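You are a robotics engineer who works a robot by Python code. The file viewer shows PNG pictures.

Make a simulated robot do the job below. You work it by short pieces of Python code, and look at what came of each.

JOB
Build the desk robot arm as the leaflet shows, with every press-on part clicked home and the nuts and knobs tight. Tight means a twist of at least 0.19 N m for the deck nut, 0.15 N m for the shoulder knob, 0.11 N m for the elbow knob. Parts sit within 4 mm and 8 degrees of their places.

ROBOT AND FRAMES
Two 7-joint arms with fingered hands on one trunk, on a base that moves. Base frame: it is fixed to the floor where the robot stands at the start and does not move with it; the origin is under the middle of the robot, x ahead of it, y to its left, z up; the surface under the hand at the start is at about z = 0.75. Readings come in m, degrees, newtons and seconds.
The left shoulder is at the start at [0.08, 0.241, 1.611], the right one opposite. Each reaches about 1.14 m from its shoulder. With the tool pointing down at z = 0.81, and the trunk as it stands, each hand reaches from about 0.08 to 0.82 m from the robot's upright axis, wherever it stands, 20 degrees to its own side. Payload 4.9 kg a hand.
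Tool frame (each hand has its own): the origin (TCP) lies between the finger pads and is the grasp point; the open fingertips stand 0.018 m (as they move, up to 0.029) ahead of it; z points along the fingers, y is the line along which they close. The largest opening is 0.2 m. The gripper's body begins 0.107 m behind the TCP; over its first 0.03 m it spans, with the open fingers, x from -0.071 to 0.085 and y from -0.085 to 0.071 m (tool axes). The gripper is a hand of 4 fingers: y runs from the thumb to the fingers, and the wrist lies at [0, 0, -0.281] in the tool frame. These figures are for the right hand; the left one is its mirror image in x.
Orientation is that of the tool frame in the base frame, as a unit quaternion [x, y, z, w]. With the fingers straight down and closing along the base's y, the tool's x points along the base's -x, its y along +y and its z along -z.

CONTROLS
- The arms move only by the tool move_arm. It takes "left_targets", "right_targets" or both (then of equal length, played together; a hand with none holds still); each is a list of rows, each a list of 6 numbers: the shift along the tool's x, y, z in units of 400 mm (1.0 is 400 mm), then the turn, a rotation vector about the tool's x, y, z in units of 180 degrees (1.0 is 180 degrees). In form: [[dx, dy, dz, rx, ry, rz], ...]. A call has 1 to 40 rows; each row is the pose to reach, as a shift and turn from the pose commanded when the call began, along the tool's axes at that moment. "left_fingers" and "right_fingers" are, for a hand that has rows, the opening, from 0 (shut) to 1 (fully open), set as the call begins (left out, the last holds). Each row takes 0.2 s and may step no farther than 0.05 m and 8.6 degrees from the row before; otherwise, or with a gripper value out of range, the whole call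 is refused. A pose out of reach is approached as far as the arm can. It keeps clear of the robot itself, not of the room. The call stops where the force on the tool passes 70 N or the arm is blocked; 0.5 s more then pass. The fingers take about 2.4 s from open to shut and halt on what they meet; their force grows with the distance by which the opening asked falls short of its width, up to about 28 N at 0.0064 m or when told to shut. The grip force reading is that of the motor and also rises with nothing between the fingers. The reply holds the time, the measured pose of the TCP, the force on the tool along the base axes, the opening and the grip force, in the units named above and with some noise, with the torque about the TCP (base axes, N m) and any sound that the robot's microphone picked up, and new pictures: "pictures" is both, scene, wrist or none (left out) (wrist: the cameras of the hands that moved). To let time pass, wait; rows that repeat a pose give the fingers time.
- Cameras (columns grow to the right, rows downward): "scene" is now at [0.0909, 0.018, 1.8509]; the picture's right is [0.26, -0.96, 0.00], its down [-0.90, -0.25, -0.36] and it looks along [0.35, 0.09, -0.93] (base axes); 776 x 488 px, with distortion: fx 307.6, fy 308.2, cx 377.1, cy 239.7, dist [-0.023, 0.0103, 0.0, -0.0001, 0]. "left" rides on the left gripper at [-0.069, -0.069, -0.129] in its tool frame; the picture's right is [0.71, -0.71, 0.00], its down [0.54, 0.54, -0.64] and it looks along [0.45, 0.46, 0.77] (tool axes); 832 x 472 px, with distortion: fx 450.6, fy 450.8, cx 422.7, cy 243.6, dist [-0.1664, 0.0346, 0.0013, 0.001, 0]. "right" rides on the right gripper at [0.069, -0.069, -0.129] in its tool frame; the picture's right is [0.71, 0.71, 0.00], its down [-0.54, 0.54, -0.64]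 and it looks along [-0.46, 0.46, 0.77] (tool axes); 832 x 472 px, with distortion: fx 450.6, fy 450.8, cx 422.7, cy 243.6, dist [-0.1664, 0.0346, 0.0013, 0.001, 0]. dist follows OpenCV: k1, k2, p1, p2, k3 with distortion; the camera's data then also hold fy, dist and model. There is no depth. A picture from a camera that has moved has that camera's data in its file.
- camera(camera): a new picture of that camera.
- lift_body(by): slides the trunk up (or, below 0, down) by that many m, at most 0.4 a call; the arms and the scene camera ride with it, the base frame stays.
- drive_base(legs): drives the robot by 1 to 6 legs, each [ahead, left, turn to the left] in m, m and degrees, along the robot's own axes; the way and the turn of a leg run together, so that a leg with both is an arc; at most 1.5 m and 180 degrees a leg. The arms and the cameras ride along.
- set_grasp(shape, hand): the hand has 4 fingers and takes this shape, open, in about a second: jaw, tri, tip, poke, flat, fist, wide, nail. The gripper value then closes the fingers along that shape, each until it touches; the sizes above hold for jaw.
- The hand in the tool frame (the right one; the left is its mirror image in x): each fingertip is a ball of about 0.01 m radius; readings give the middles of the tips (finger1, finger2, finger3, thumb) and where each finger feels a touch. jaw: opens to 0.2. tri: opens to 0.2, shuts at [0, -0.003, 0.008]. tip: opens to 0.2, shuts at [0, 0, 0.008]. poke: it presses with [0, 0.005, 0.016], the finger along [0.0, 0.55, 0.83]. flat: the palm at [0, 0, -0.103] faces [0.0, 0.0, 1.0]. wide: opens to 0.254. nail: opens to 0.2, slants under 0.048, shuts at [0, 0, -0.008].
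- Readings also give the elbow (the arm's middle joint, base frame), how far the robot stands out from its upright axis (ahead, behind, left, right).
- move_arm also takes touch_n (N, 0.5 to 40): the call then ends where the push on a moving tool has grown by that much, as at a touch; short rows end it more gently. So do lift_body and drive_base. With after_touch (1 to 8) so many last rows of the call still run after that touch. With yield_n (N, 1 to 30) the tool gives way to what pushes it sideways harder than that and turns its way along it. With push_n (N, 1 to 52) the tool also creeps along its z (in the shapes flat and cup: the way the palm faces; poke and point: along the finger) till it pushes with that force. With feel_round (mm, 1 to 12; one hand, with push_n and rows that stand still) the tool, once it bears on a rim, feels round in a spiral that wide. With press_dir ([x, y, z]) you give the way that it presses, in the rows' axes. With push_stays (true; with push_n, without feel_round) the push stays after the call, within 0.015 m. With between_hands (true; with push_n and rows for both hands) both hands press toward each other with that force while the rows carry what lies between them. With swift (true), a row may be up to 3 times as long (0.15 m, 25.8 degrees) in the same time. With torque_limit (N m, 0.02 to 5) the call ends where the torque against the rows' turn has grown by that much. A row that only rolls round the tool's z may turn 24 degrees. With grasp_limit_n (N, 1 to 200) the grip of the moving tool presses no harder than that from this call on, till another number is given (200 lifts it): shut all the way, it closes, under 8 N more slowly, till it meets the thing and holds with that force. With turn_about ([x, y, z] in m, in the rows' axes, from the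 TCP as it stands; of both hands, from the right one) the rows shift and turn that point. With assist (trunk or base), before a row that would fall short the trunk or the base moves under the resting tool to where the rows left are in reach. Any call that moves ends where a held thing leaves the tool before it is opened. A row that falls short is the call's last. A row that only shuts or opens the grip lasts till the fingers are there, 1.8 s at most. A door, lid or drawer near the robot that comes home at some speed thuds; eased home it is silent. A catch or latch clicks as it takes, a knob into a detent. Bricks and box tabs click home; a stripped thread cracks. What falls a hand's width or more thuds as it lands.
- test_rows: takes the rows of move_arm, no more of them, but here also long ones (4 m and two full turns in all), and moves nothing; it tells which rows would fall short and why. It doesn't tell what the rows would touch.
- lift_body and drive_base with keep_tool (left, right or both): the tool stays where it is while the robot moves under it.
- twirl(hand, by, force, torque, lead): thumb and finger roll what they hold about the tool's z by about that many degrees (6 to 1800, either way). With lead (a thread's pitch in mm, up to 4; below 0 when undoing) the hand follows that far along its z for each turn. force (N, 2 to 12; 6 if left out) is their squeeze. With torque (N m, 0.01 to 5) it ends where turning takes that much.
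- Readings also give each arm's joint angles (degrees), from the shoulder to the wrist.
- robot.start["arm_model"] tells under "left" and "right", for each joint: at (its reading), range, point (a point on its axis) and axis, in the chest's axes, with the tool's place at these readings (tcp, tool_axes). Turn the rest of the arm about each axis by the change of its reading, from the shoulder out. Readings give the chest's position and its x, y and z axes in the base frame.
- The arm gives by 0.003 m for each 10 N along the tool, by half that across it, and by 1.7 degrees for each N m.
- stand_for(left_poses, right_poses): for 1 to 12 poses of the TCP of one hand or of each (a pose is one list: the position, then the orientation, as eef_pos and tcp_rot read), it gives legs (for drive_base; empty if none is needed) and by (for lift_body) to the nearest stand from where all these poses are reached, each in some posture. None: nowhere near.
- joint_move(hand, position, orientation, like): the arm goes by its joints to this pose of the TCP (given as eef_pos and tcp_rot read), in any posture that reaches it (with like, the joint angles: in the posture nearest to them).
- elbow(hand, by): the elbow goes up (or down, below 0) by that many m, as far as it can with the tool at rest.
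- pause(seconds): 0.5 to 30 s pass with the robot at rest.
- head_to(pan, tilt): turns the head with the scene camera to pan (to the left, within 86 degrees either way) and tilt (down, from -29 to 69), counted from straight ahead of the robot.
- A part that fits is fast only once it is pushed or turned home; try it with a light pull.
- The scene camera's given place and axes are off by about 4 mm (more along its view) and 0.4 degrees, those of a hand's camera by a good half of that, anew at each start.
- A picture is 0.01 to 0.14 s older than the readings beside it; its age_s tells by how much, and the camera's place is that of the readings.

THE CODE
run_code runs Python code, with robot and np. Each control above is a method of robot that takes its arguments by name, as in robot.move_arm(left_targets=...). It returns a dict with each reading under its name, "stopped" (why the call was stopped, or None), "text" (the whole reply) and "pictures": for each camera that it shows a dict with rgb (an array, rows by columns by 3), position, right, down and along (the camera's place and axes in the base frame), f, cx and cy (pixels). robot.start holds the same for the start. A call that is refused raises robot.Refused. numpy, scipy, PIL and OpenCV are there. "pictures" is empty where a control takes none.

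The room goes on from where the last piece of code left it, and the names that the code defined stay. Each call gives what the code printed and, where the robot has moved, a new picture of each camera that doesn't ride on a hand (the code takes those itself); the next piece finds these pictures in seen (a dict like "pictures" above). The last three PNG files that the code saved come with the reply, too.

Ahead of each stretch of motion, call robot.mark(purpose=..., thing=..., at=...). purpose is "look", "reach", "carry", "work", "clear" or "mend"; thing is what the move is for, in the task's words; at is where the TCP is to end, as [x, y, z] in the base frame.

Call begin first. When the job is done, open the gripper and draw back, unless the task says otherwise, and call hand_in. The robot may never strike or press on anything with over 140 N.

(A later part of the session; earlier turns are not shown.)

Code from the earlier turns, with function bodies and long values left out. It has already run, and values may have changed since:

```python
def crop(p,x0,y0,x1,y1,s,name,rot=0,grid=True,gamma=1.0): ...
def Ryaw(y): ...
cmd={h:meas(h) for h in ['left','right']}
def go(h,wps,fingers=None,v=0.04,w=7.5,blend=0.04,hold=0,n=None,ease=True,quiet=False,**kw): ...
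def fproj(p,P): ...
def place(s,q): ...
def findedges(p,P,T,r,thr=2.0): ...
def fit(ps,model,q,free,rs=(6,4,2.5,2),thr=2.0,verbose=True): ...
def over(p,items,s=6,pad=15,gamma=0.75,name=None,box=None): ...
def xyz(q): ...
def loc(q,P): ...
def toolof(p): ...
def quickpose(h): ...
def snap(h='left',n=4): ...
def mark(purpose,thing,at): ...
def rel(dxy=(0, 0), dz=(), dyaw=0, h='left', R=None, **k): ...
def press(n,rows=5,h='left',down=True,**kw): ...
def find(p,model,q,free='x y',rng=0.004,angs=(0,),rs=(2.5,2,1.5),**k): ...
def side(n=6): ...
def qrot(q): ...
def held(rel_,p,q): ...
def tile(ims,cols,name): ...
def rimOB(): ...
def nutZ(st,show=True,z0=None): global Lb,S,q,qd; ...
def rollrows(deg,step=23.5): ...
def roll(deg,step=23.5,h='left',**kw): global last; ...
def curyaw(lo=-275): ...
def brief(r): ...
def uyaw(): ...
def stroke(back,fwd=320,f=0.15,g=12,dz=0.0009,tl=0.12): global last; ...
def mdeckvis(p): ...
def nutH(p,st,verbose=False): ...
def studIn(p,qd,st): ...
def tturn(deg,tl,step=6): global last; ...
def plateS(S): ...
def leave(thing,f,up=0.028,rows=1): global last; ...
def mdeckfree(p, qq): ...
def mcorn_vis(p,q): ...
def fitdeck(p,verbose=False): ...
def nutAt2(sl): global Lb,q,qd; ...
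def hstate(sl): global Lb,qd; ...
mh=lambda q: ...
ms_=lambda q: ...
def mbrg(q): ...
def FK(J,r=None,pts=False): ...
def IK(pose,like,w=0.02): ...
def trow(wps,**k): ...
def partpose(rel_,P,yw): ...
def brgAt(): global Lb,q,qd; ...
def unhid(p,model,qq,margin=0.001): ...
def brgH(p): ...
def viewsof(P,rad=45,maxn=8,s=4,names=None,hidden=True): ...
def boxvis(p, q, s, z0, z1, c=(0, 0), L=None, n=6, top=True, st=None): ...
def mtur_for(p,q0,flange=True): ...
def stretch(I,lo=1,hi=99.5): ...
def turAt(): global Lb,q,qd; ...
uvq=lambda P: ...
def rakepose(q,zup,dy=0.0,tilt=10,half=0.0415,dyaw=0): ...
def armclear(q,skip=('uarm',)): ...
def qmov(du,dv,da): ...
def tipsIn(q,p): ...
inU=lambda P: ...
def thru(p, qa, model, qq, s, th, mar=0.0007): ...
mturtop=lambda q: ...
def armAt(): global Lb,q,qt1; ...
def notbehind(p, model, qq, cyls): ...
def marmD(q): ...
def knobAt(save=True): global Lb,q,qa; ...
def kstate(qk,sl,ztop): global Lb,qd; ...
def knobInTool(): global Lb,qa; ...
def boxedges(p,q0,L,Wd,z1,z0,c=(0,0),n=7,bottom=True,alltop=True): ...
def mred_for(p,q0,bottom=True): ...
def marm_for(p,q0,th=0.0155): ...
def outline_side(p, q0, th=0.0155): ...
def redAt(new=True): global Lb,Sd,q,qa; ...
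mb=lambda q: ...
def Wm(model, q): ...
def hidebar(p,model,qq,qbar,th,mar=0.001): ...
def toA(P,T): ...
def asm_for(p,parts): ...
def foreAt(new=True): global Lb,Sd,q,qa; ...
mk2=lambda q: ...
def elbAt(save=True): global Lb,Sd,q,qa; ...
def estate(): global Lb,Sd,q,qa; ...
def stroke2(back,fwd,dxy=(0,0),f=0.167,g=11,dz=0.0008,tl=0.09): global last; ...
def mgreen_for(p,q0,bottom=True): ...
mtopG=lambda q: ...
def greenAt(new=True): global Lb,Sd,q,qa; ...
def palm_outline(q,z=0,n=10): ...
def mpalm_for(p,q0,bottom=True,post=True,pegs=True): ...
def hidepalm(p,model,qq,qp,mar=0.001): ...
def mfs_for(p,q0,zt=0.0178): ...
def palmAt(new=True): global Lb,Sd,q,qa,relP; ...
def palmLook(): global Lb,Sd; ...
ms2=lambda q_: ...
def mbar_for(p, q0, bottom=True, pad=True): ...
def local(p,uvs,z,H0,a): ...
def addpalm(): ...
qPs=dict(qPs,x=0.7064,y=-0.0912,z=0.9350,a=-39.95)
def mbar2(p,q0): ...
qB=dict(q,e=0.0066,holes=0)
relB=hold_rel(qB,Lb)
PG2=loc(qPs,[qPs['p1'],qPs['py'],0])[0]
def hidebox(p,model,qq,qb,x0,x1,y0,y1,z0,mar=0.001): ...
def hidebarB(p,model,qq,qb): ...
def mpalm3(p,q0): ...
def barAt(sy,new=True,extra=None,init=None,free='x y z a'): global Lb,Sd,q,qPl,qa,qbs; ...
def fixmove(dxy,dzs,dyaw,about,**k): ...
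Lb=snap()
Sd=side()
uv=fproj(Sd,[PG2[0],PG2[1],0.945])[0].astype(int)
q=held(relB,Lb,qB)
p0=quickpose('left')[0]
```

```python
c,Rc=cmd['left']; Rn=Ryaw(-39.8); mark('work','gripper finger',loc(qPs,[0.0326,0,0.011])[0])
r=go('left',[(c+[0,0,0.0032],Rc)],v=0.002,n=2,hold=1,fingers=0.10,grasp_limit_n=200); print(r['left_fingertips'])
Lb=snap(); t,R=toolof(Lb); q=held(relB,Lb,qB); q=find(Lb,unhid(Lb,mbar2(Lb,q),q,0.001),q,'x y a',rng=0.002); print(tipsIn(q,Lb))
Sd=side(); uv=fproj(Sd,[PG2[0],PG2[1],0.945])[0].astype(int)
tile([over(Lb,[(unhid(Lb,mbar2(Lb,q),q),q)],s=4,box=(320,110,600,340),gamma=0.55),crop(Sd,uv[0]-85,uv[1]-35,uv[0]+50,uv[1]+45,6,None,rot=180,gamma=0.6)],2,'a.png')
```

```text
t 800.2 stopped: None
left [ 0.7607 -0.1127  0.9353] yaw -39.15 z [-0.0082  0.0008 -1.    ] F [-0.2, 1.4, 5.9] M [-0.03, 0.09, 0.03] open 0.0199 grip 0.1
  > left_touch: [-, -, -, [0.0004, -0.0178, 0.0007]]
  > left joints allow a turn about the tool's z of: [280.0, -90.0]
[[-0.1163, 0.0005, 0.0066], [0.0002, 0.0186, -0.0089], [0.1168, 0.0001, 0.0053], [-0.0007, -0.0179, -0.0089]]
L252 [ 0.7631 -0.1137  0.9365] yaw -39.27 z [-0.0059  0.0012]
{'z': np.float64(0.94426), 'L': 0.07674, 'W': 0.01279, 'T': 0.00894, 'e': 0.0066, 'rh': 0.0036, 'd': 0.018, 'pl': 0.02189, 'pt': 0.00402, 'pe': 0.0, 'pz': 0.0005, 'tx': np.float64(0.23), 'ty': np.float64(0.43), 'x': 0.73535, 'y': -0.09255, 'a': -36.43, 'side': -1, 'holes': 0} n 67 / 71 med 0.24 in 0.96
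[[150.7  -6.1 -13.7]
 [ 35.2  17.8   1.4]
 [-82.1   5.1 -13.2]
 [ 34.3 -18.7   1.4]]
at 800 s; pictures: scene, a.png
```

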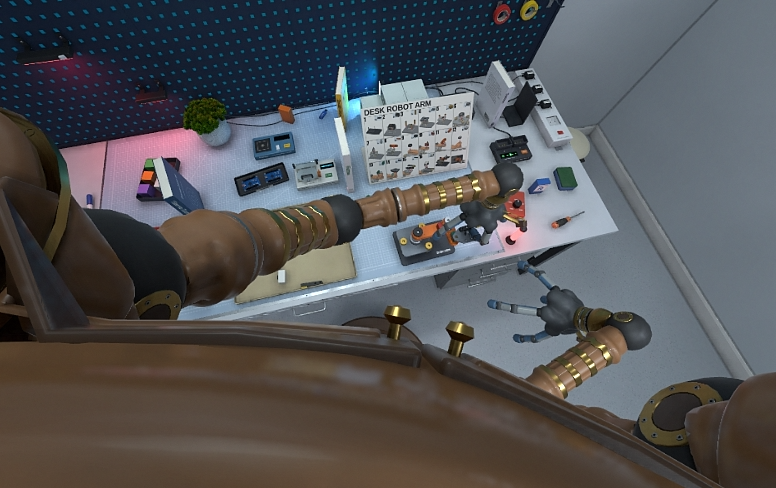

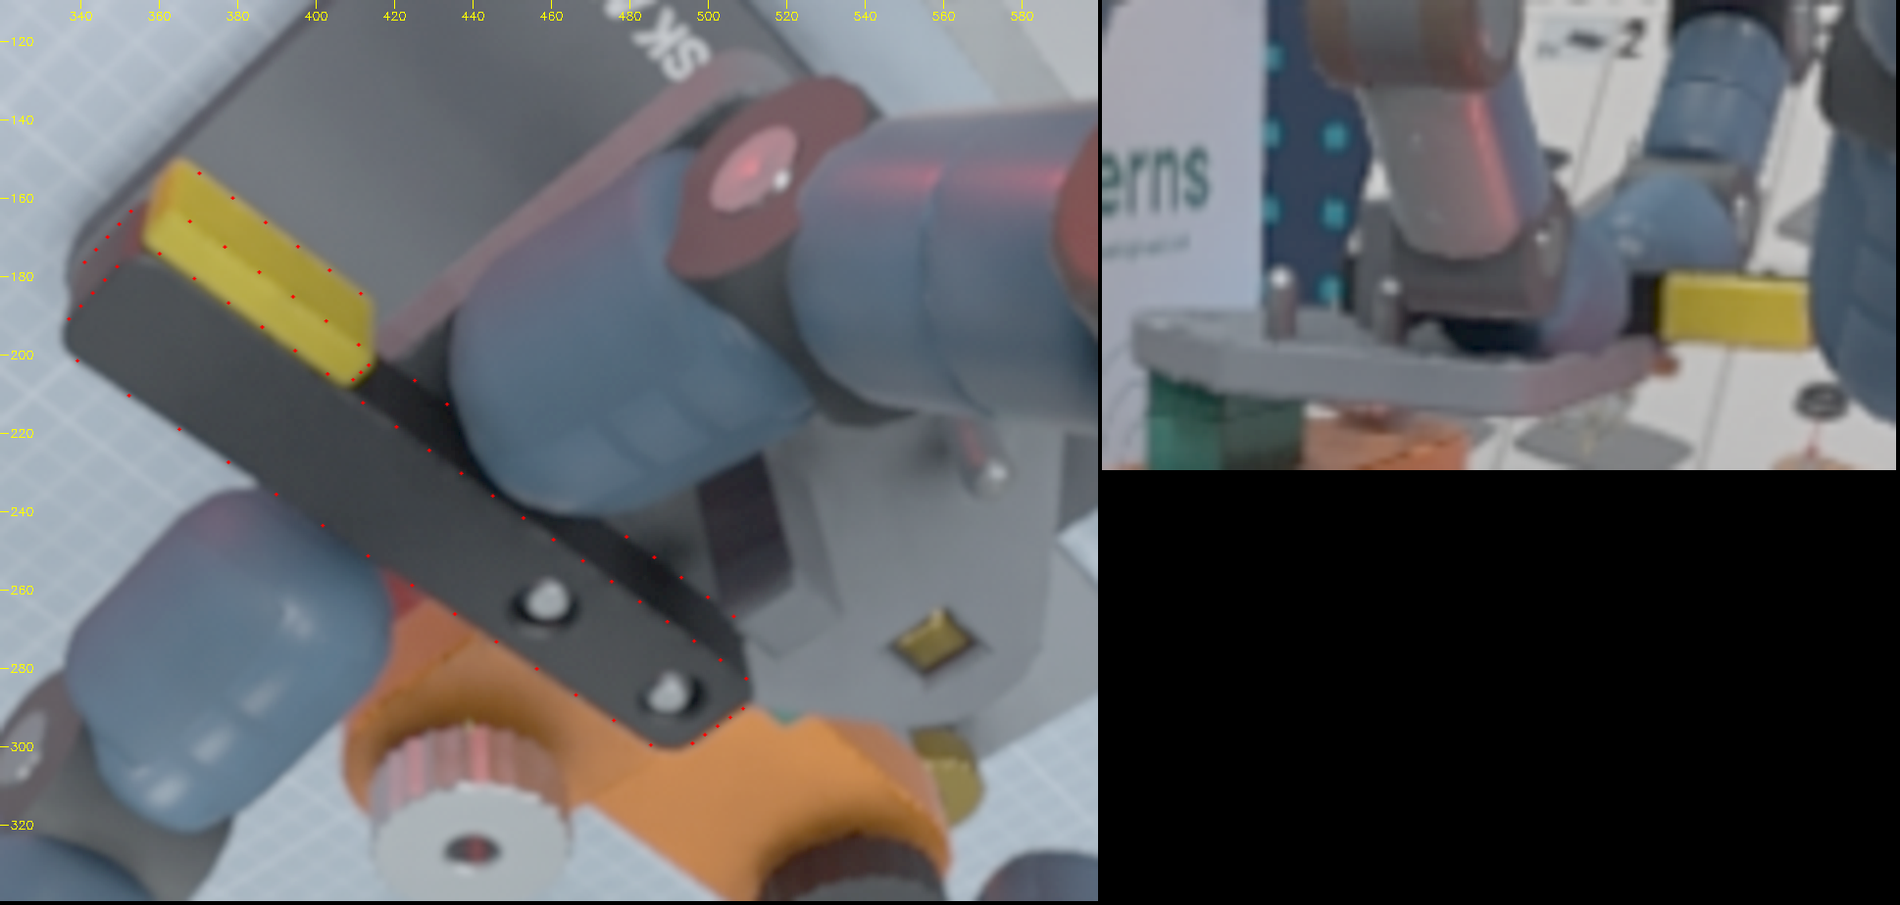

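```python
c,Rc=cmd['left']; ex=np.array([np.cos(np.radians(-39.9)),np.sin(np.radians(-39.9)),0]); ey=np.array([-ex[1],ex[0],0]); up=np.array([0,0,1.0])
cz=c+up*0.0165
wp=[(cz,Rc),(cz-ey*0.0195-ex*0.004,Rn),(cz-ey*0.0195-ex*0.0255,Rn)]
r=go('left',wp,v=0.008,blend=0.006)
Lb=snap(); q0=dict(qPs,x=0.7055,y=-0.090,z=0.9338); mp=unhid(Lb,mpalm3(Lb,q0),q0,0.002); mp=hidebarB(Lb,mp,q0,dict(q,z=0.943)); qa=find(Lb,mp,q0,'x y a',rng=0.003,verbose=False); qa=fit(Lb,mp,qa,'x y z a',rs=(2,1.5)); print(tipsIn(qa,Lb))
over(Lb,[(mp,qa)],s=4,box=(280,80,580,330),gamma=0.55,name='a.png')
```

```text
t 802.3 stopped: None
left [ 0.7298 -0.1118  0.9509] yaw -39.77 z [-0.0063  0.0002 -1.    ] F [0.1, -0.2, -0.5] M [-0.02, -0.04, -0.01] open 0.0196 grip 0.0
  > left joints allow a turn about the tool's z of: [290.0, -90.0]
L253 [ 0.7293 -0.1122  0.9509] yaw -39.77 z [-0.0049  0.0038]
{'x': 0.70496, 'y': -0.09143, 'z': 0.93468, 'a': -39.86, 'R': 0.01137, 'xs': 0.01751, 'w': 0.02691, 'xe': 0.0665, 'th': 0.007, 's': 0.00795, 'sp': 0.00801, 'hq': 0.0203, 'xp': 0.0324, 'p1': 0.0237, 'pd': 0.018, 'py': 0.0188, 'pr': 0.0025, 'tx': 0, 'ty': 0} n 72 / 87 med 0.28 in 0.76
[[ 177.8   -0.3   27.5]
 [  31.8   18.6   23.9]
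 [-110.9   -1.3   27.3]
 [  32.   -21.4   24. ]]
at 802 s; pictures: scene, a.png
```

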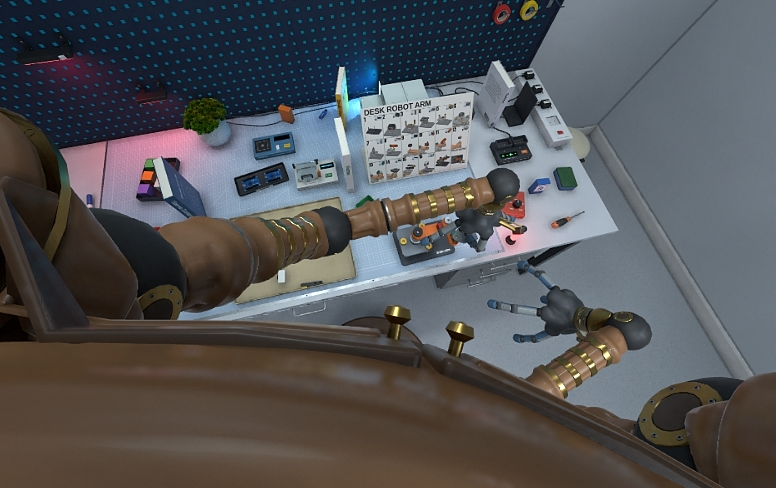

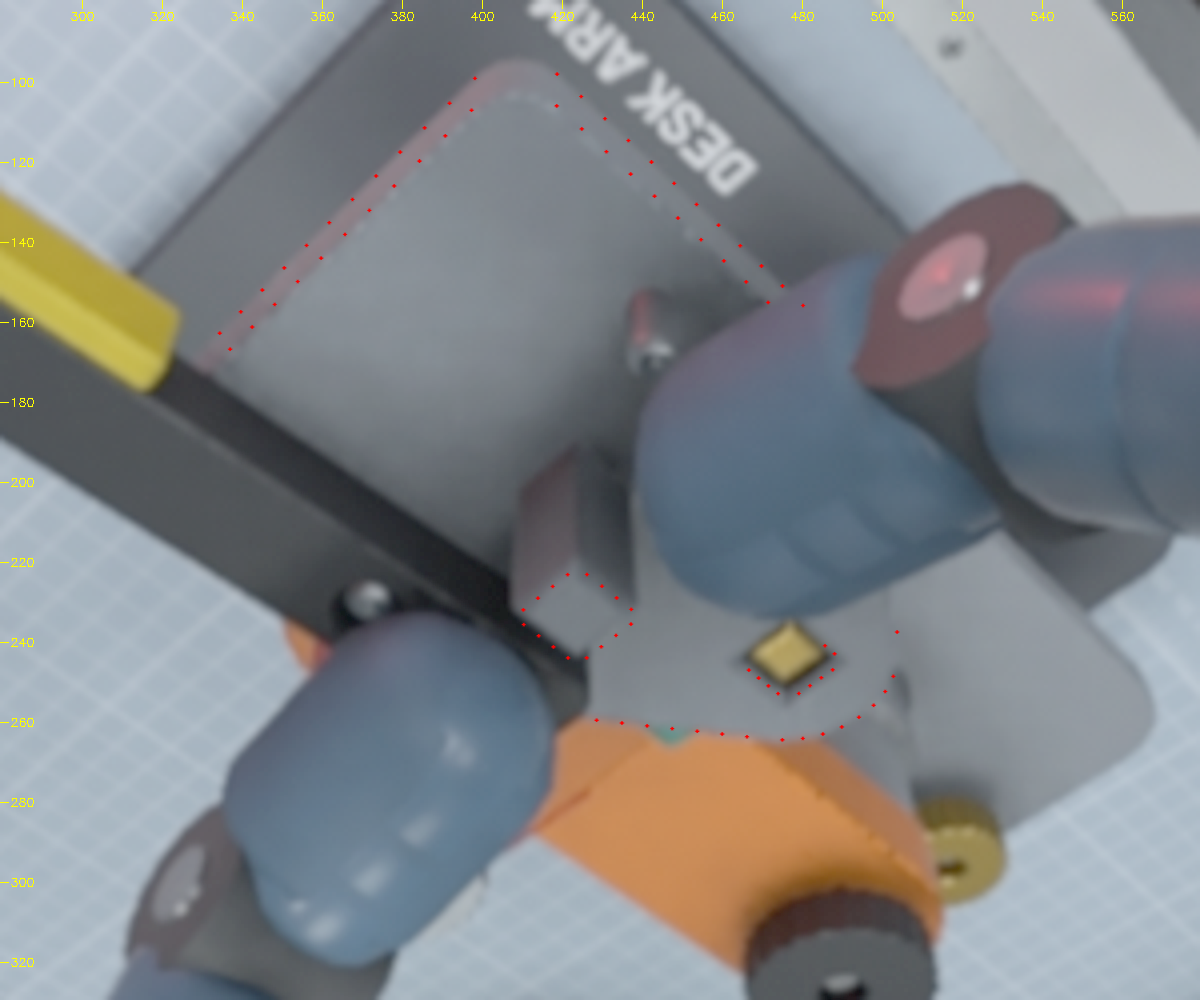

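```python
p0=quickpose('left')[0]
r=rel((ex*0.0007)[:2],[-0.003,-0.013],v=0.002,blend=0.001,touch_n=9); print((quickpose('left')[0]-p0)*1000)
Lb=snap(); Sd=side(); uv=fproj(Sd,[PG2[0],PG2[1],0.945])[0].astype(int)
tile([crop(Lb,220,80,560,330,3,None,gamma=0.55),crop(Sd,uv[0]-85,uv[1]-35,uv[0]+50,uv[1]+45,6,None,rot=180,gamma=0.6)],2,'a.png')
```

```text
t 804.3 stopped: stopped in row 8 (left hand): the force on the tool changed by as much as was asked; the commanded pose now lies on the row's line, as far along as the tool got
left [ 0.7308 -0.113   0.9466] yaw -39.77 z [ 0.0015  0.0101 -0.9999] F [-0.5, -2.1, 4.8] M [0.08, -0.06, -0.03] open 0.0197 grip 0.1
  > left_touch: [-, [0.0004, 0.0178, 0.0004], -, -]
  > left joints allow a turn about the tool's z of: [290.0, -90.0]
  > stopped in row 8 (left hand): the force on the tool changed by as much as was asked; the commanded pose now lies on the row's line, as far along as the tool got
[ 1.663   0.2521 -3.4335]
L254 [ 0.7309 -0.112   0.9475] yaw -39.71 z [0.0018 0.0082]
at 804 s; pictures: scene, a.png
```

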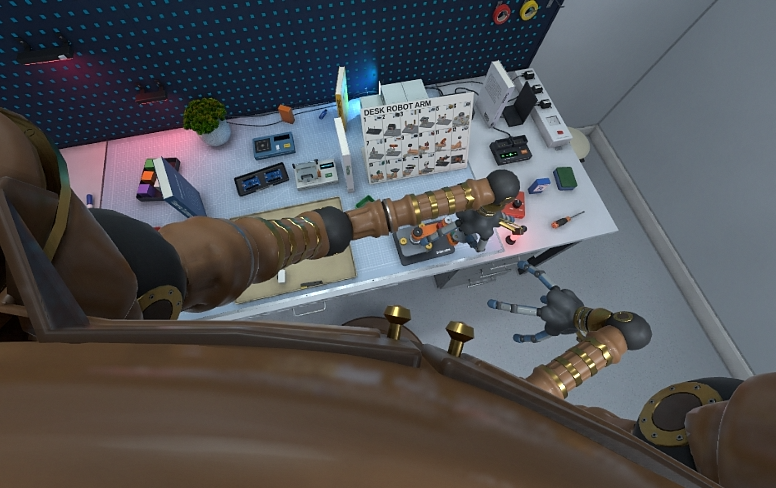

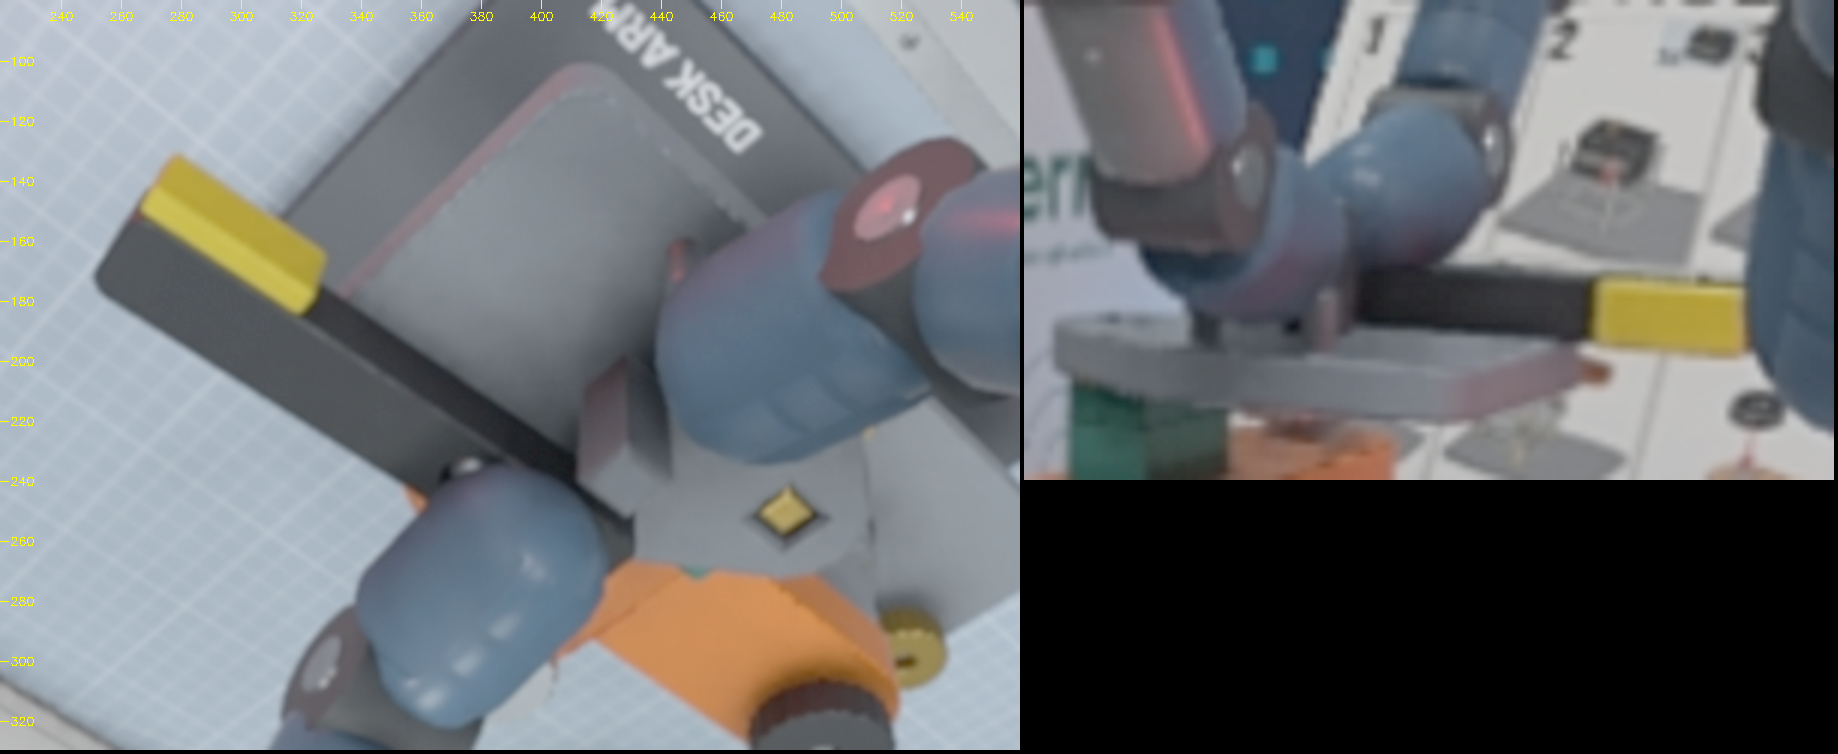

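```python
r=press(15,rows=5); print(r.get('left_touch'))
```

```text
t 805.8 stopped: None
left [ 0.7315 -0.1121  0.946 ] yaw -39.62 z [ 0.0059  0.0106 -0.9999] F [-0.1, 1.0, 15.9] M [0.2, -0.19, 0.02] open 0.0204 grip 0.1
  > left_mean force: [0.48, 0.19, 12.58]
  > left_touch: [-, [-0.0005, 0.0185, -0.002], -, -]
  > right_mean force: [-0.07, 0.05, -0.09]
  > left joints allow a turn about the tool's z of: [290.0, -90.0]
moved mm [ 0.7765  0.0823 -3.0446]
[None, [-0.0005, 0.0185, -0.002], None, None]
at 806 s; pictures: scene
```

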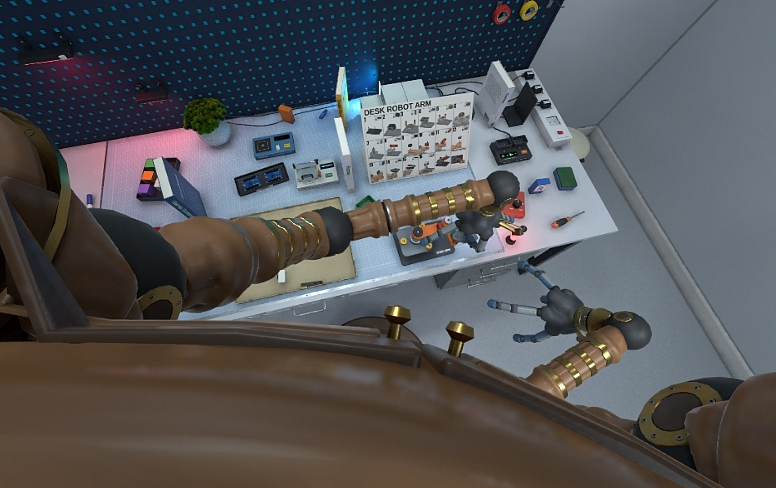

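```python
def barOnPalm(p,qa0,sy,qb=None,a0=(-4,-2,0,2,4)):
    qb=qb or qB
    H=loc(qa0,[qa0['p1'],sy*qa0['py'],0.009])[0]; q0=dict(qb,x=H[0],y=H[1],z=H[2],a=qa0['a'],tx=0,ty=0,holes=0)
    mp=hidebarB(p,unhid(p,mpalm3(p,qa0),qa0,0.002),qa0,q0); qa=find(p,mp,qa0,'x y a',rng=0.003,verbose=False); qa=fit(p,mp,qa,'x y z a',rs=(2,1.5),verbose=False)
    best=None
    for da in a0:
        M=loc(qa,[qa['p1']+0.009,sy*qa['py'],0.009])[0]; a=qa['a']+da; H=M-0.009*np.array([np.cos(np.radians(a)),np.sin(np.radians(a)),0]); q0=dict(q0,x=H[0],y=H[1],z=H[2],a=a)
        mb=unhid(p,mbar2(p,q0),q0,0.002); q=fit(p,mb,q0,'x y a',rs=(3,2,1.5),verbose=False)
        P,T=place(mb(q),q); e,n,ok=findedges(p,P,T,1.5,2.0); sc=(abs(((fproj(p,P)-e)*n).sum(1)[ok])<0.7).sum()
        if best is None or sc>best[0]: best=(sc,q,mb,len(P))
    sc,q,mb,N=best; print('bar in palm',qrot(qa).inv().apply(loc(q,[[0,0,0],[0.018,0,0],[0.07,0,0]])-xyz(qa))*1000,'angle %.2f'%(q['a']-qa['a']),sc,'/',N)
    return q,mb,qa,mp
Lb=snap(); q,mb,qa,mp=barOnPalm(Lb,dict(qPs,x=0.7055,y=-0.0905,z=0.934),1); over(Lb,[(mb,q),(mp,qa)],s=4,box=(220,80,560,330),gamma=0.55,name='a.png')
```

```text
L255 [ 0.7317 -0.1119  0.9444] yaw -39.76 z [0.0056 0.0111]
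bar in palm [[23.0791 18.7716  9.    ]
 [41.0511 19.7754  9.    ]
 [92.9702 22.6753  9.    ]] angle 3.20 62 / 70
at 806 s; pictures: a.png
```

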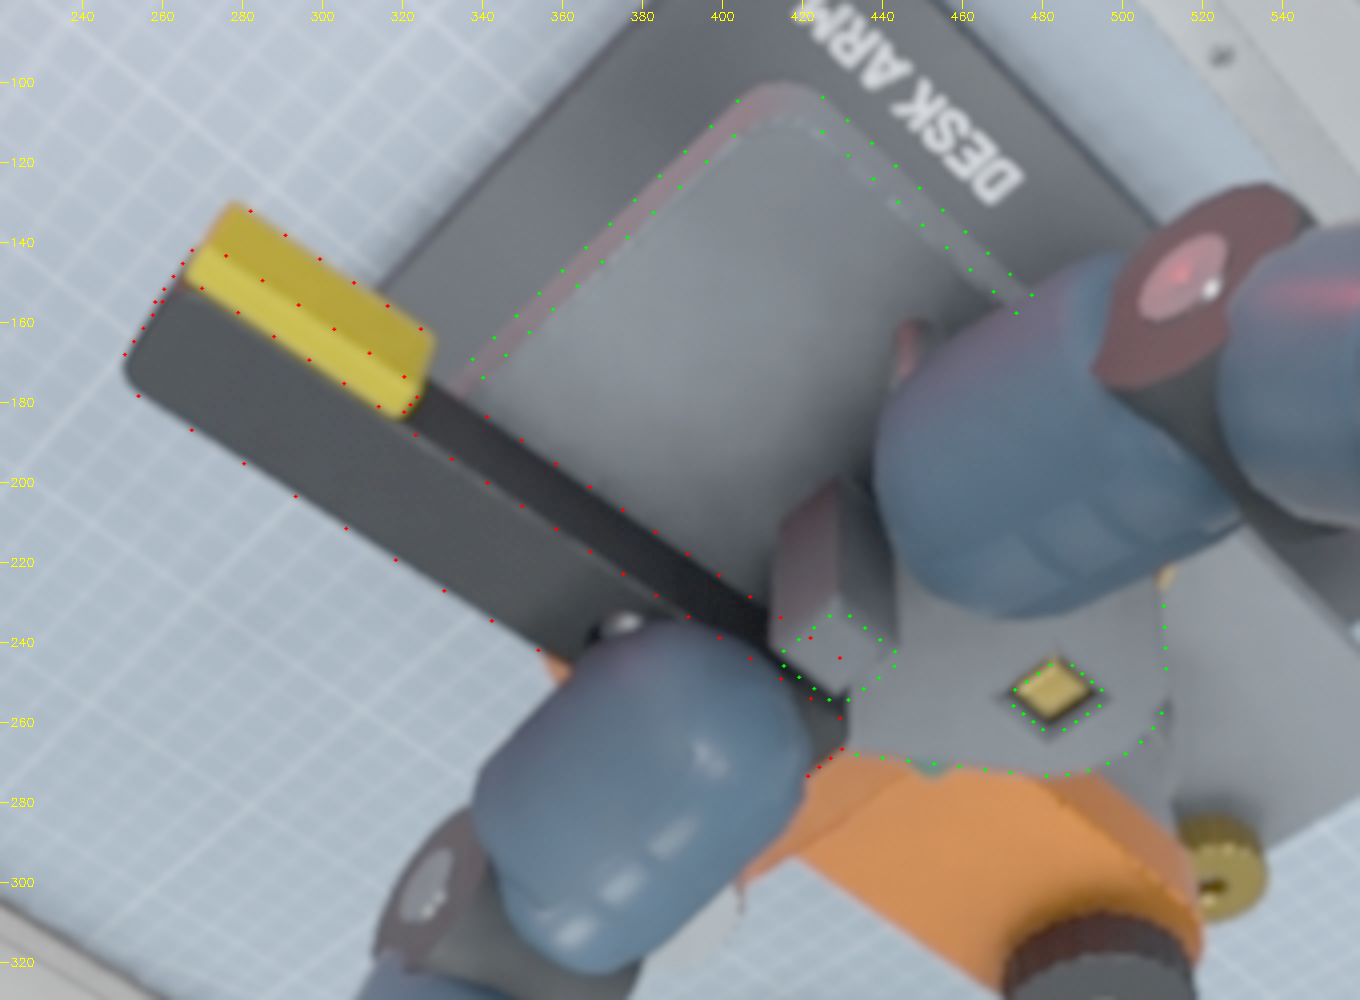

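```python
T=tipsIn(qa,Lb)[1]; print(T); c,Rc=cmd['left']; Rn=Ryaw(-39.8)
d=ex*(0.056-T[0]/1000)+ey*(0.0206-T[1]/1000)
r=go('left',[(c+up*0.006,Rn),(c+up*0.006+d,Rn),(c+d+up*0.002,Rn),(c+d-up*0.005,Rn)],v=0.005,blend=0.003,touch_n=3)
Lb=snap(); q,mb,qa,mp=barOnPalm(Lb,dict(qPs,x=0.7055,y=-0.0905,z=0.934),1); print(tipsIn(qa,Lb)[1]); over(Lb,[(mb,q),(mp,qa)],s=4,box=(260,80,600,330),gamma=0.55,name='a.png')
```

```text
[33.3 19.  20.8]
t 807.0 stopped: stopped in row 4 (left hand): the force on the tool changed by as much as was asked; the commanded pose now lies on the row's line, as far along as the tool got
left [ 0.7308 -0.1136  0.9493] yaw -39.62 z [ 0.0032  0.0031 -1.    ] F [-1.6, -1.4, 8.4] M [0.13, -0.07, -0.01] open 0.0193 grip 0.1
  > left_touch: [-, [0.0025, 0.0156, 0.0037], -, -]
  > left joints allow a turn about the tool's z of: [290.0, -90.0]
  > stopped in row 4 (left hand): the force on the tool changed by as much as was asked; the commanded pose now lies on the row's line, as far along as the tool got
L256 [ 0.7323 -0.1141  0.9509] yaw -39.77 z [0.0039 0.0042]
bar in palm [[23.2745 19.4464  9.    ]
 [41.2396 20.5663  9.    ]
 [93.1389 23.8014  9.    ]] angle 3.57 53 / 71
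[35.4 20.9 22.4]
at 807 s; pictures: scene, a.png
```

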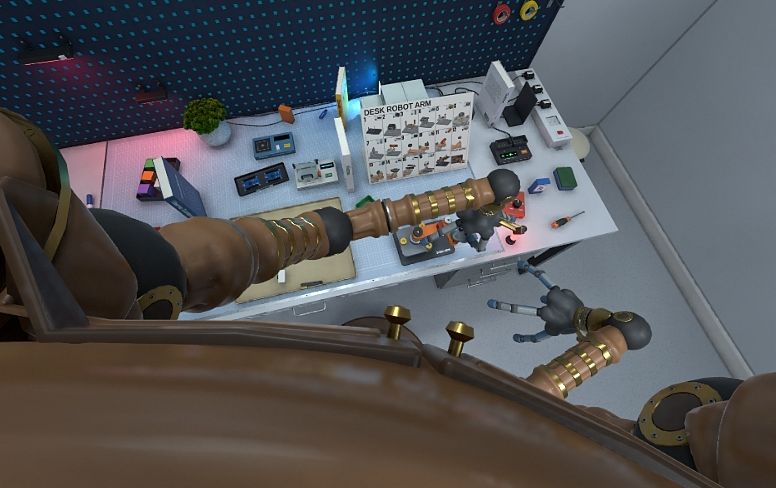

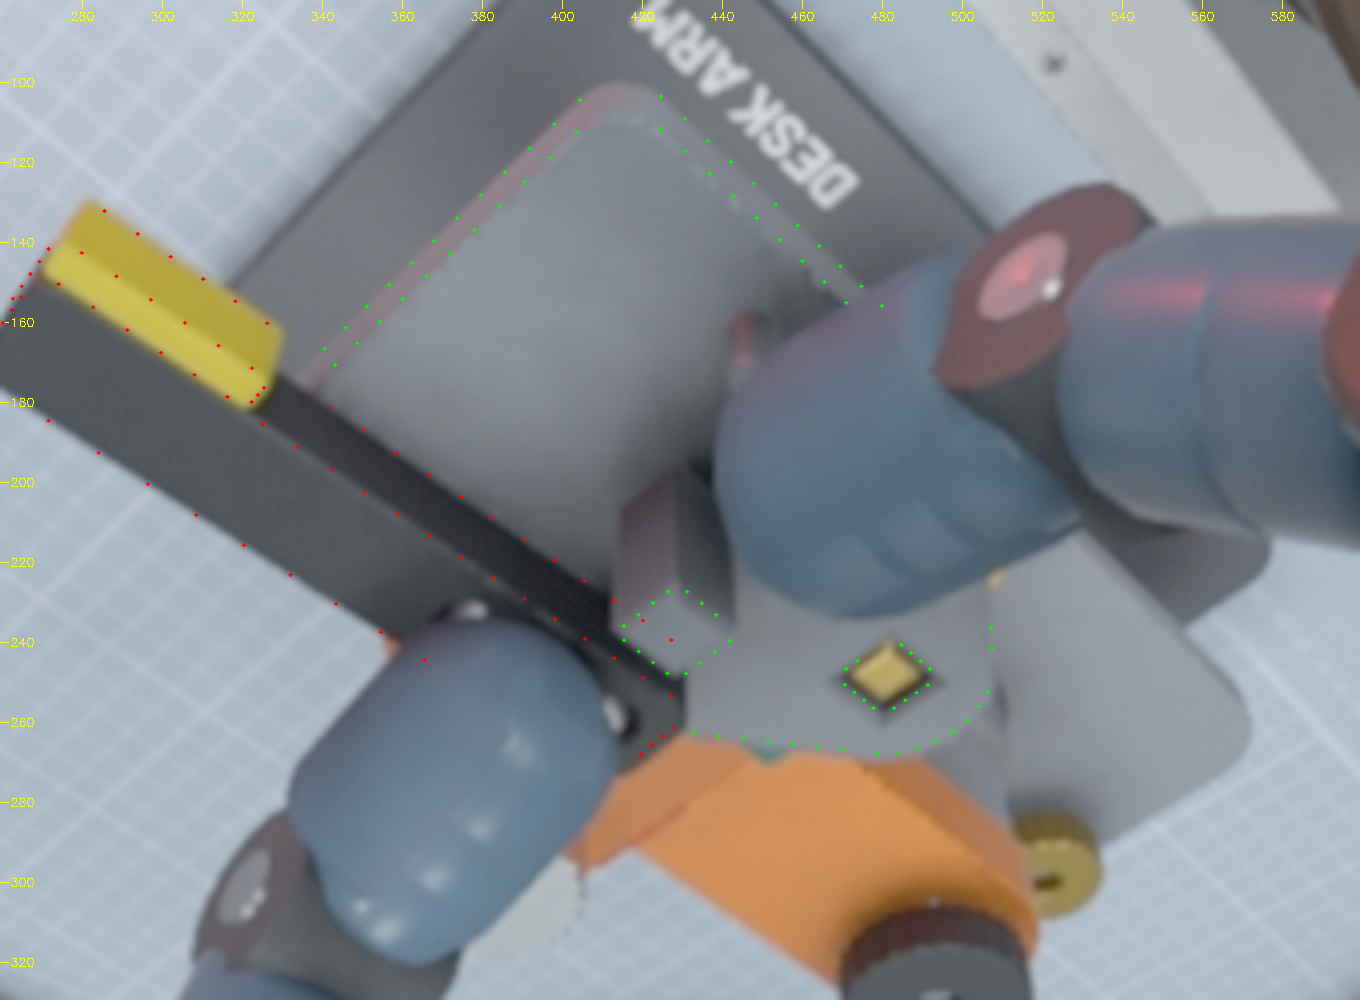

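```python
T=tipsIn(qa,Lb)[1]; c,Rc=cmd['left']
d=ex*(0.056-T[0]/1000)+ey*(0.0208-T[1]/1000)
r=go('left',[(c+up*0.009,Rn),(c+up*0.009+d,Rn)],v=0.006,blend=0.002)
r=rel((0,0),[-0.010],v=0.002,touch_n=3)
Lb=snap(); q,mb,qa,mp=barOnPalm(Lb,dict(qPs,x=0.7055,y=-0.0905,z=0.934),1); print(tipsIn(qa,Lb)[1]); over(Lb,[(mb,q),(mp,qa)],s=4,box=(260,80,600,330),gamma=0.55,name='a.png')
```

```text
t 808.9 stopped: None
left [ 0.7464 -0.1248  0.9538] yaw -39.62 z [-0.0085 -0.0118 -0.9999] F [0.4, 0.1, -0.6] M [0.0, 0.02, -0.01] open 0.0208 grip 0.0
  > left joints allow a turn about the tool's z of: [290.0, -90.0]
t 811.0 stopped: stopped in row 8 (left hand): the force on the tool changed by as much as was asked; the commanded pose now lies on the row's line, as far along as the tool got
left [ 0.746  -0.1261  0.9479] yaw -39.62 z [-0.0066 -0.0125 -0.9999] F [-0.5, -0.3, 2.3] M [0.06, -0.01, 0.01] open 0.0204 grip 0.1
  > left_touch: [-, [0.0007, 0.019, 0.0006], -, -]
  > left joints allow a turn about the tool's z of: [290.0, -90.0]
  > stopped in row 8 (left hand): the force on the tool changed by as much as was asked; the commanded pose now lies on the row's line, as far along as the tool got
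L257 [ 0.7468 -0.1258  0.9481] yaw -39.58 z [-0.0087 -0.0137]
bar in palm [[22.9787 19.2308  9.    ]
 [40.951  20.2283  9.    ]
 [92.8711 23.11    9.    ]] angle 3.18 51 / 71
[53.8 18.8 21.2]
at 811 s; pictures: scene, a.png
```

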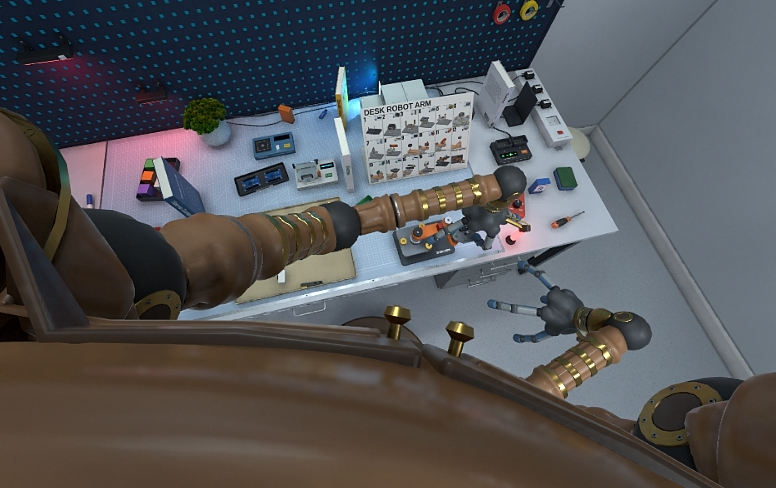

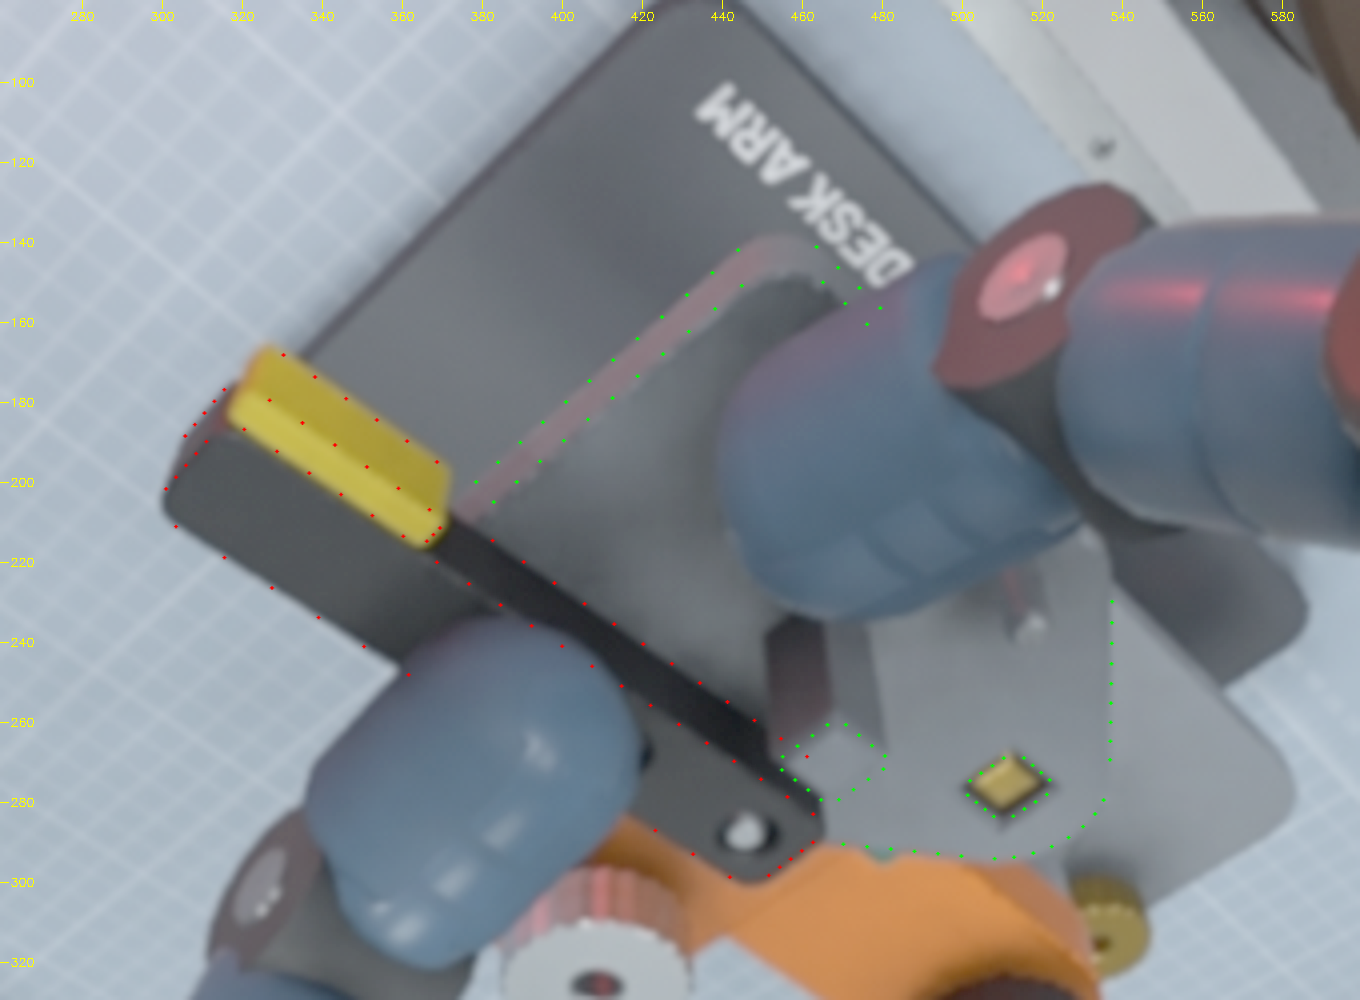

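```python
r=rel((-ey*0.0016)[:2],[0],v=0.001,hold=1)
Lb=snap(); q,mb,qa,mp=barOnPalm(Lb,dict(qPs,x=0.7055,y=-0.0905,z=0.934),1); print(tipsIn(qa,Lb)[1]); over(Lb,[(mb,q),(mp,qa)],s=4,box=(260,80,600,330),gamma=0.55,name='a.png')
```

```text
t 812.3 stopped: None
left [ 0.746  -0.1277  0.9486] yaw -39.63 z [-0.0054 -0.015  -0.9999] F [0.7, 0.8, 3.7] M [0.07, -0.03, 0.0] open 0.0204 grip 0.0
  > left_touch: [-, [0.0003, 0.0193, 0.0022], -, -]
  > left joints allow a turn about the tool's z of: [290.0, -90.0]
L258 [ 0.7471 -0.1276  0.9483] yaw -39.75 z [-0.0066 -0.0126]
bar in palm [[22.7824 19.0284  9.    ]
 [40.7564 19.9952  9.    ]
 [92.6814 22.7882  9.    ]] angle 3.08 57 / 68
[54.1 17.9 21.4]
at 812 s; pictures: scene, a.png
```

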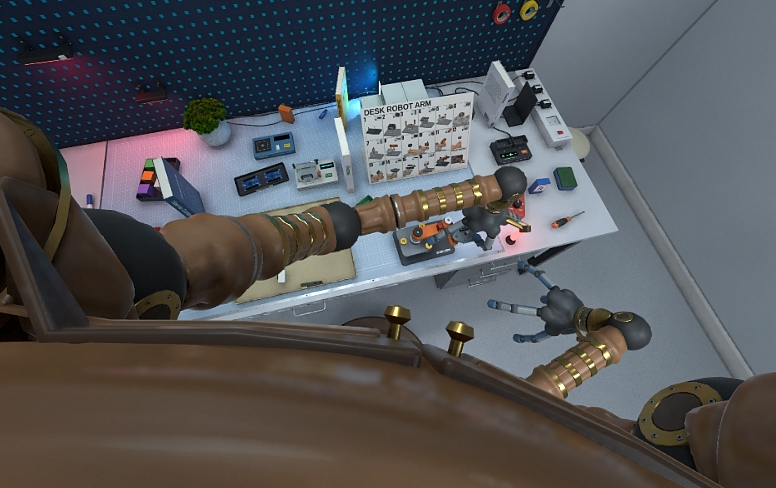

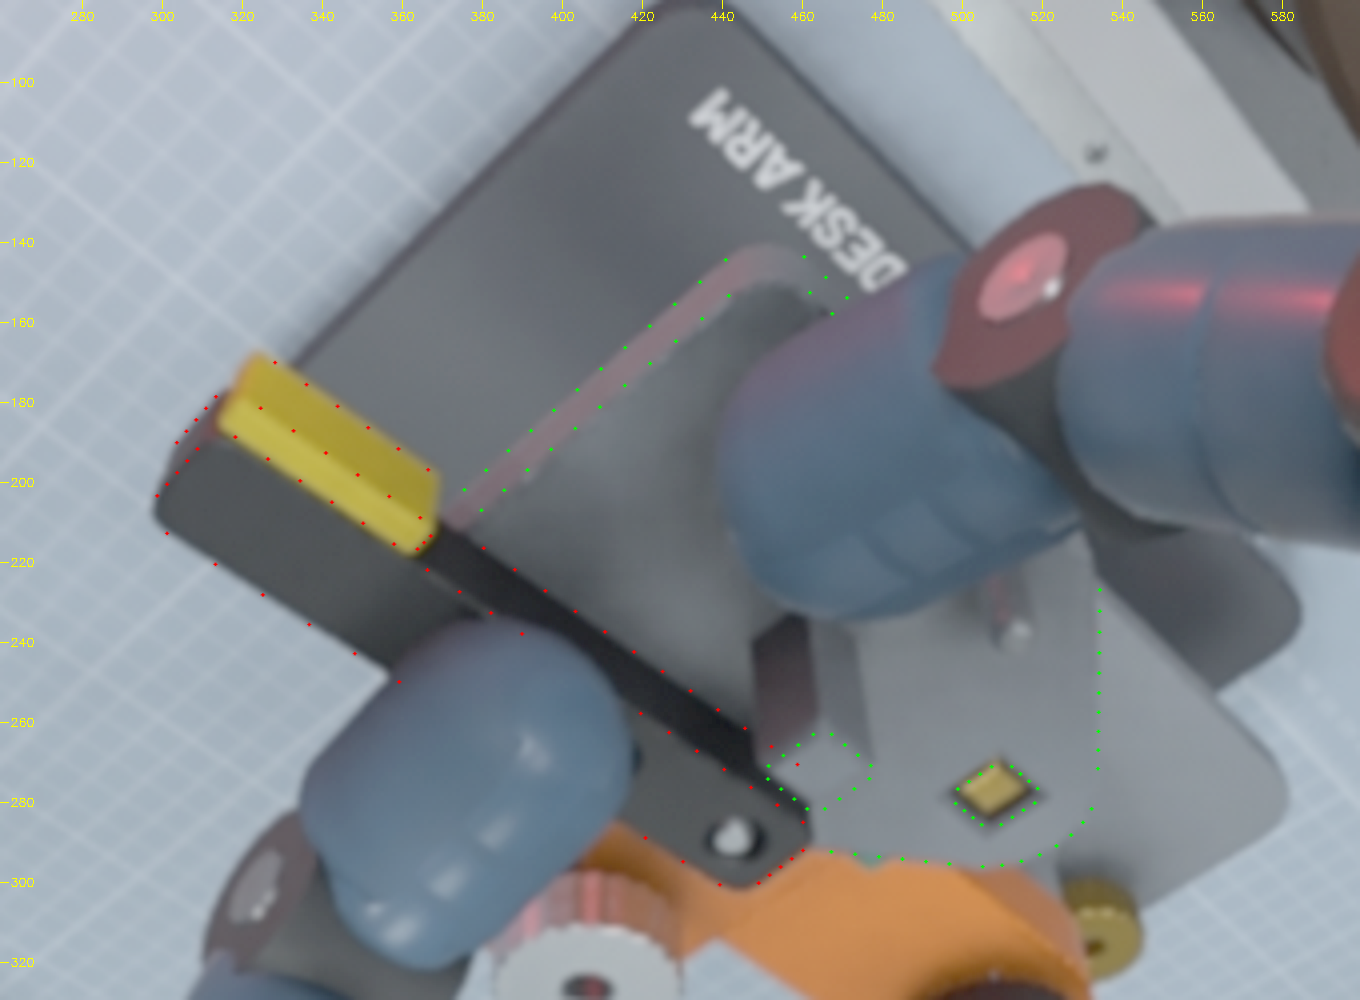

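```python
r=rel((-ey*0.002)[:2],[0],v=0.001,hold=2)
Lb=snap(); q,mb,qa,mp=barOnPalm(Lb,dict(qPs,x=0.7055,y=-0.0905,z=0.934),1); print(tipsIn(qa,Lb)[1]); over(Lb,[(mb,q),(mp,qa)],s=4,box=(260,80,600,330),gamma=0.55,name='a.png')
```

```text
t 813.6 stopped: None
left [ 0.7445 -0.1291  0.9474] yaw -39.63 z [-0.0061 -0.0169 -0.9998] F [0.1, 0.5, 2.2] M [0.02, -0.02, 0.03] open 0.0203 grip 0.0
  > left_mean force: [0.51, 0.14, 2.28]
  > left_touch: [-, [-0.0002, 0.0198, 0.0023], -, -]
  > right_mean force: [-0.33, 0.01, 0.2]
  > left joints allow a turn about the tool's z of: [290.0, -90.0]
L259 [ 0.7454 -0.1298  0.9489] yaw -39.77 z [-0.0069 -0.0123]
bar in palm [[23.0152 19.4421  9.    ]
 [40.9901 20.3933  9.    ]
 [92.9174 23.1411  9.    ]] angle 3.03 46 / 66
[54.7 15.6 22.3]
at 814 s; pictures: scene, a.png
```

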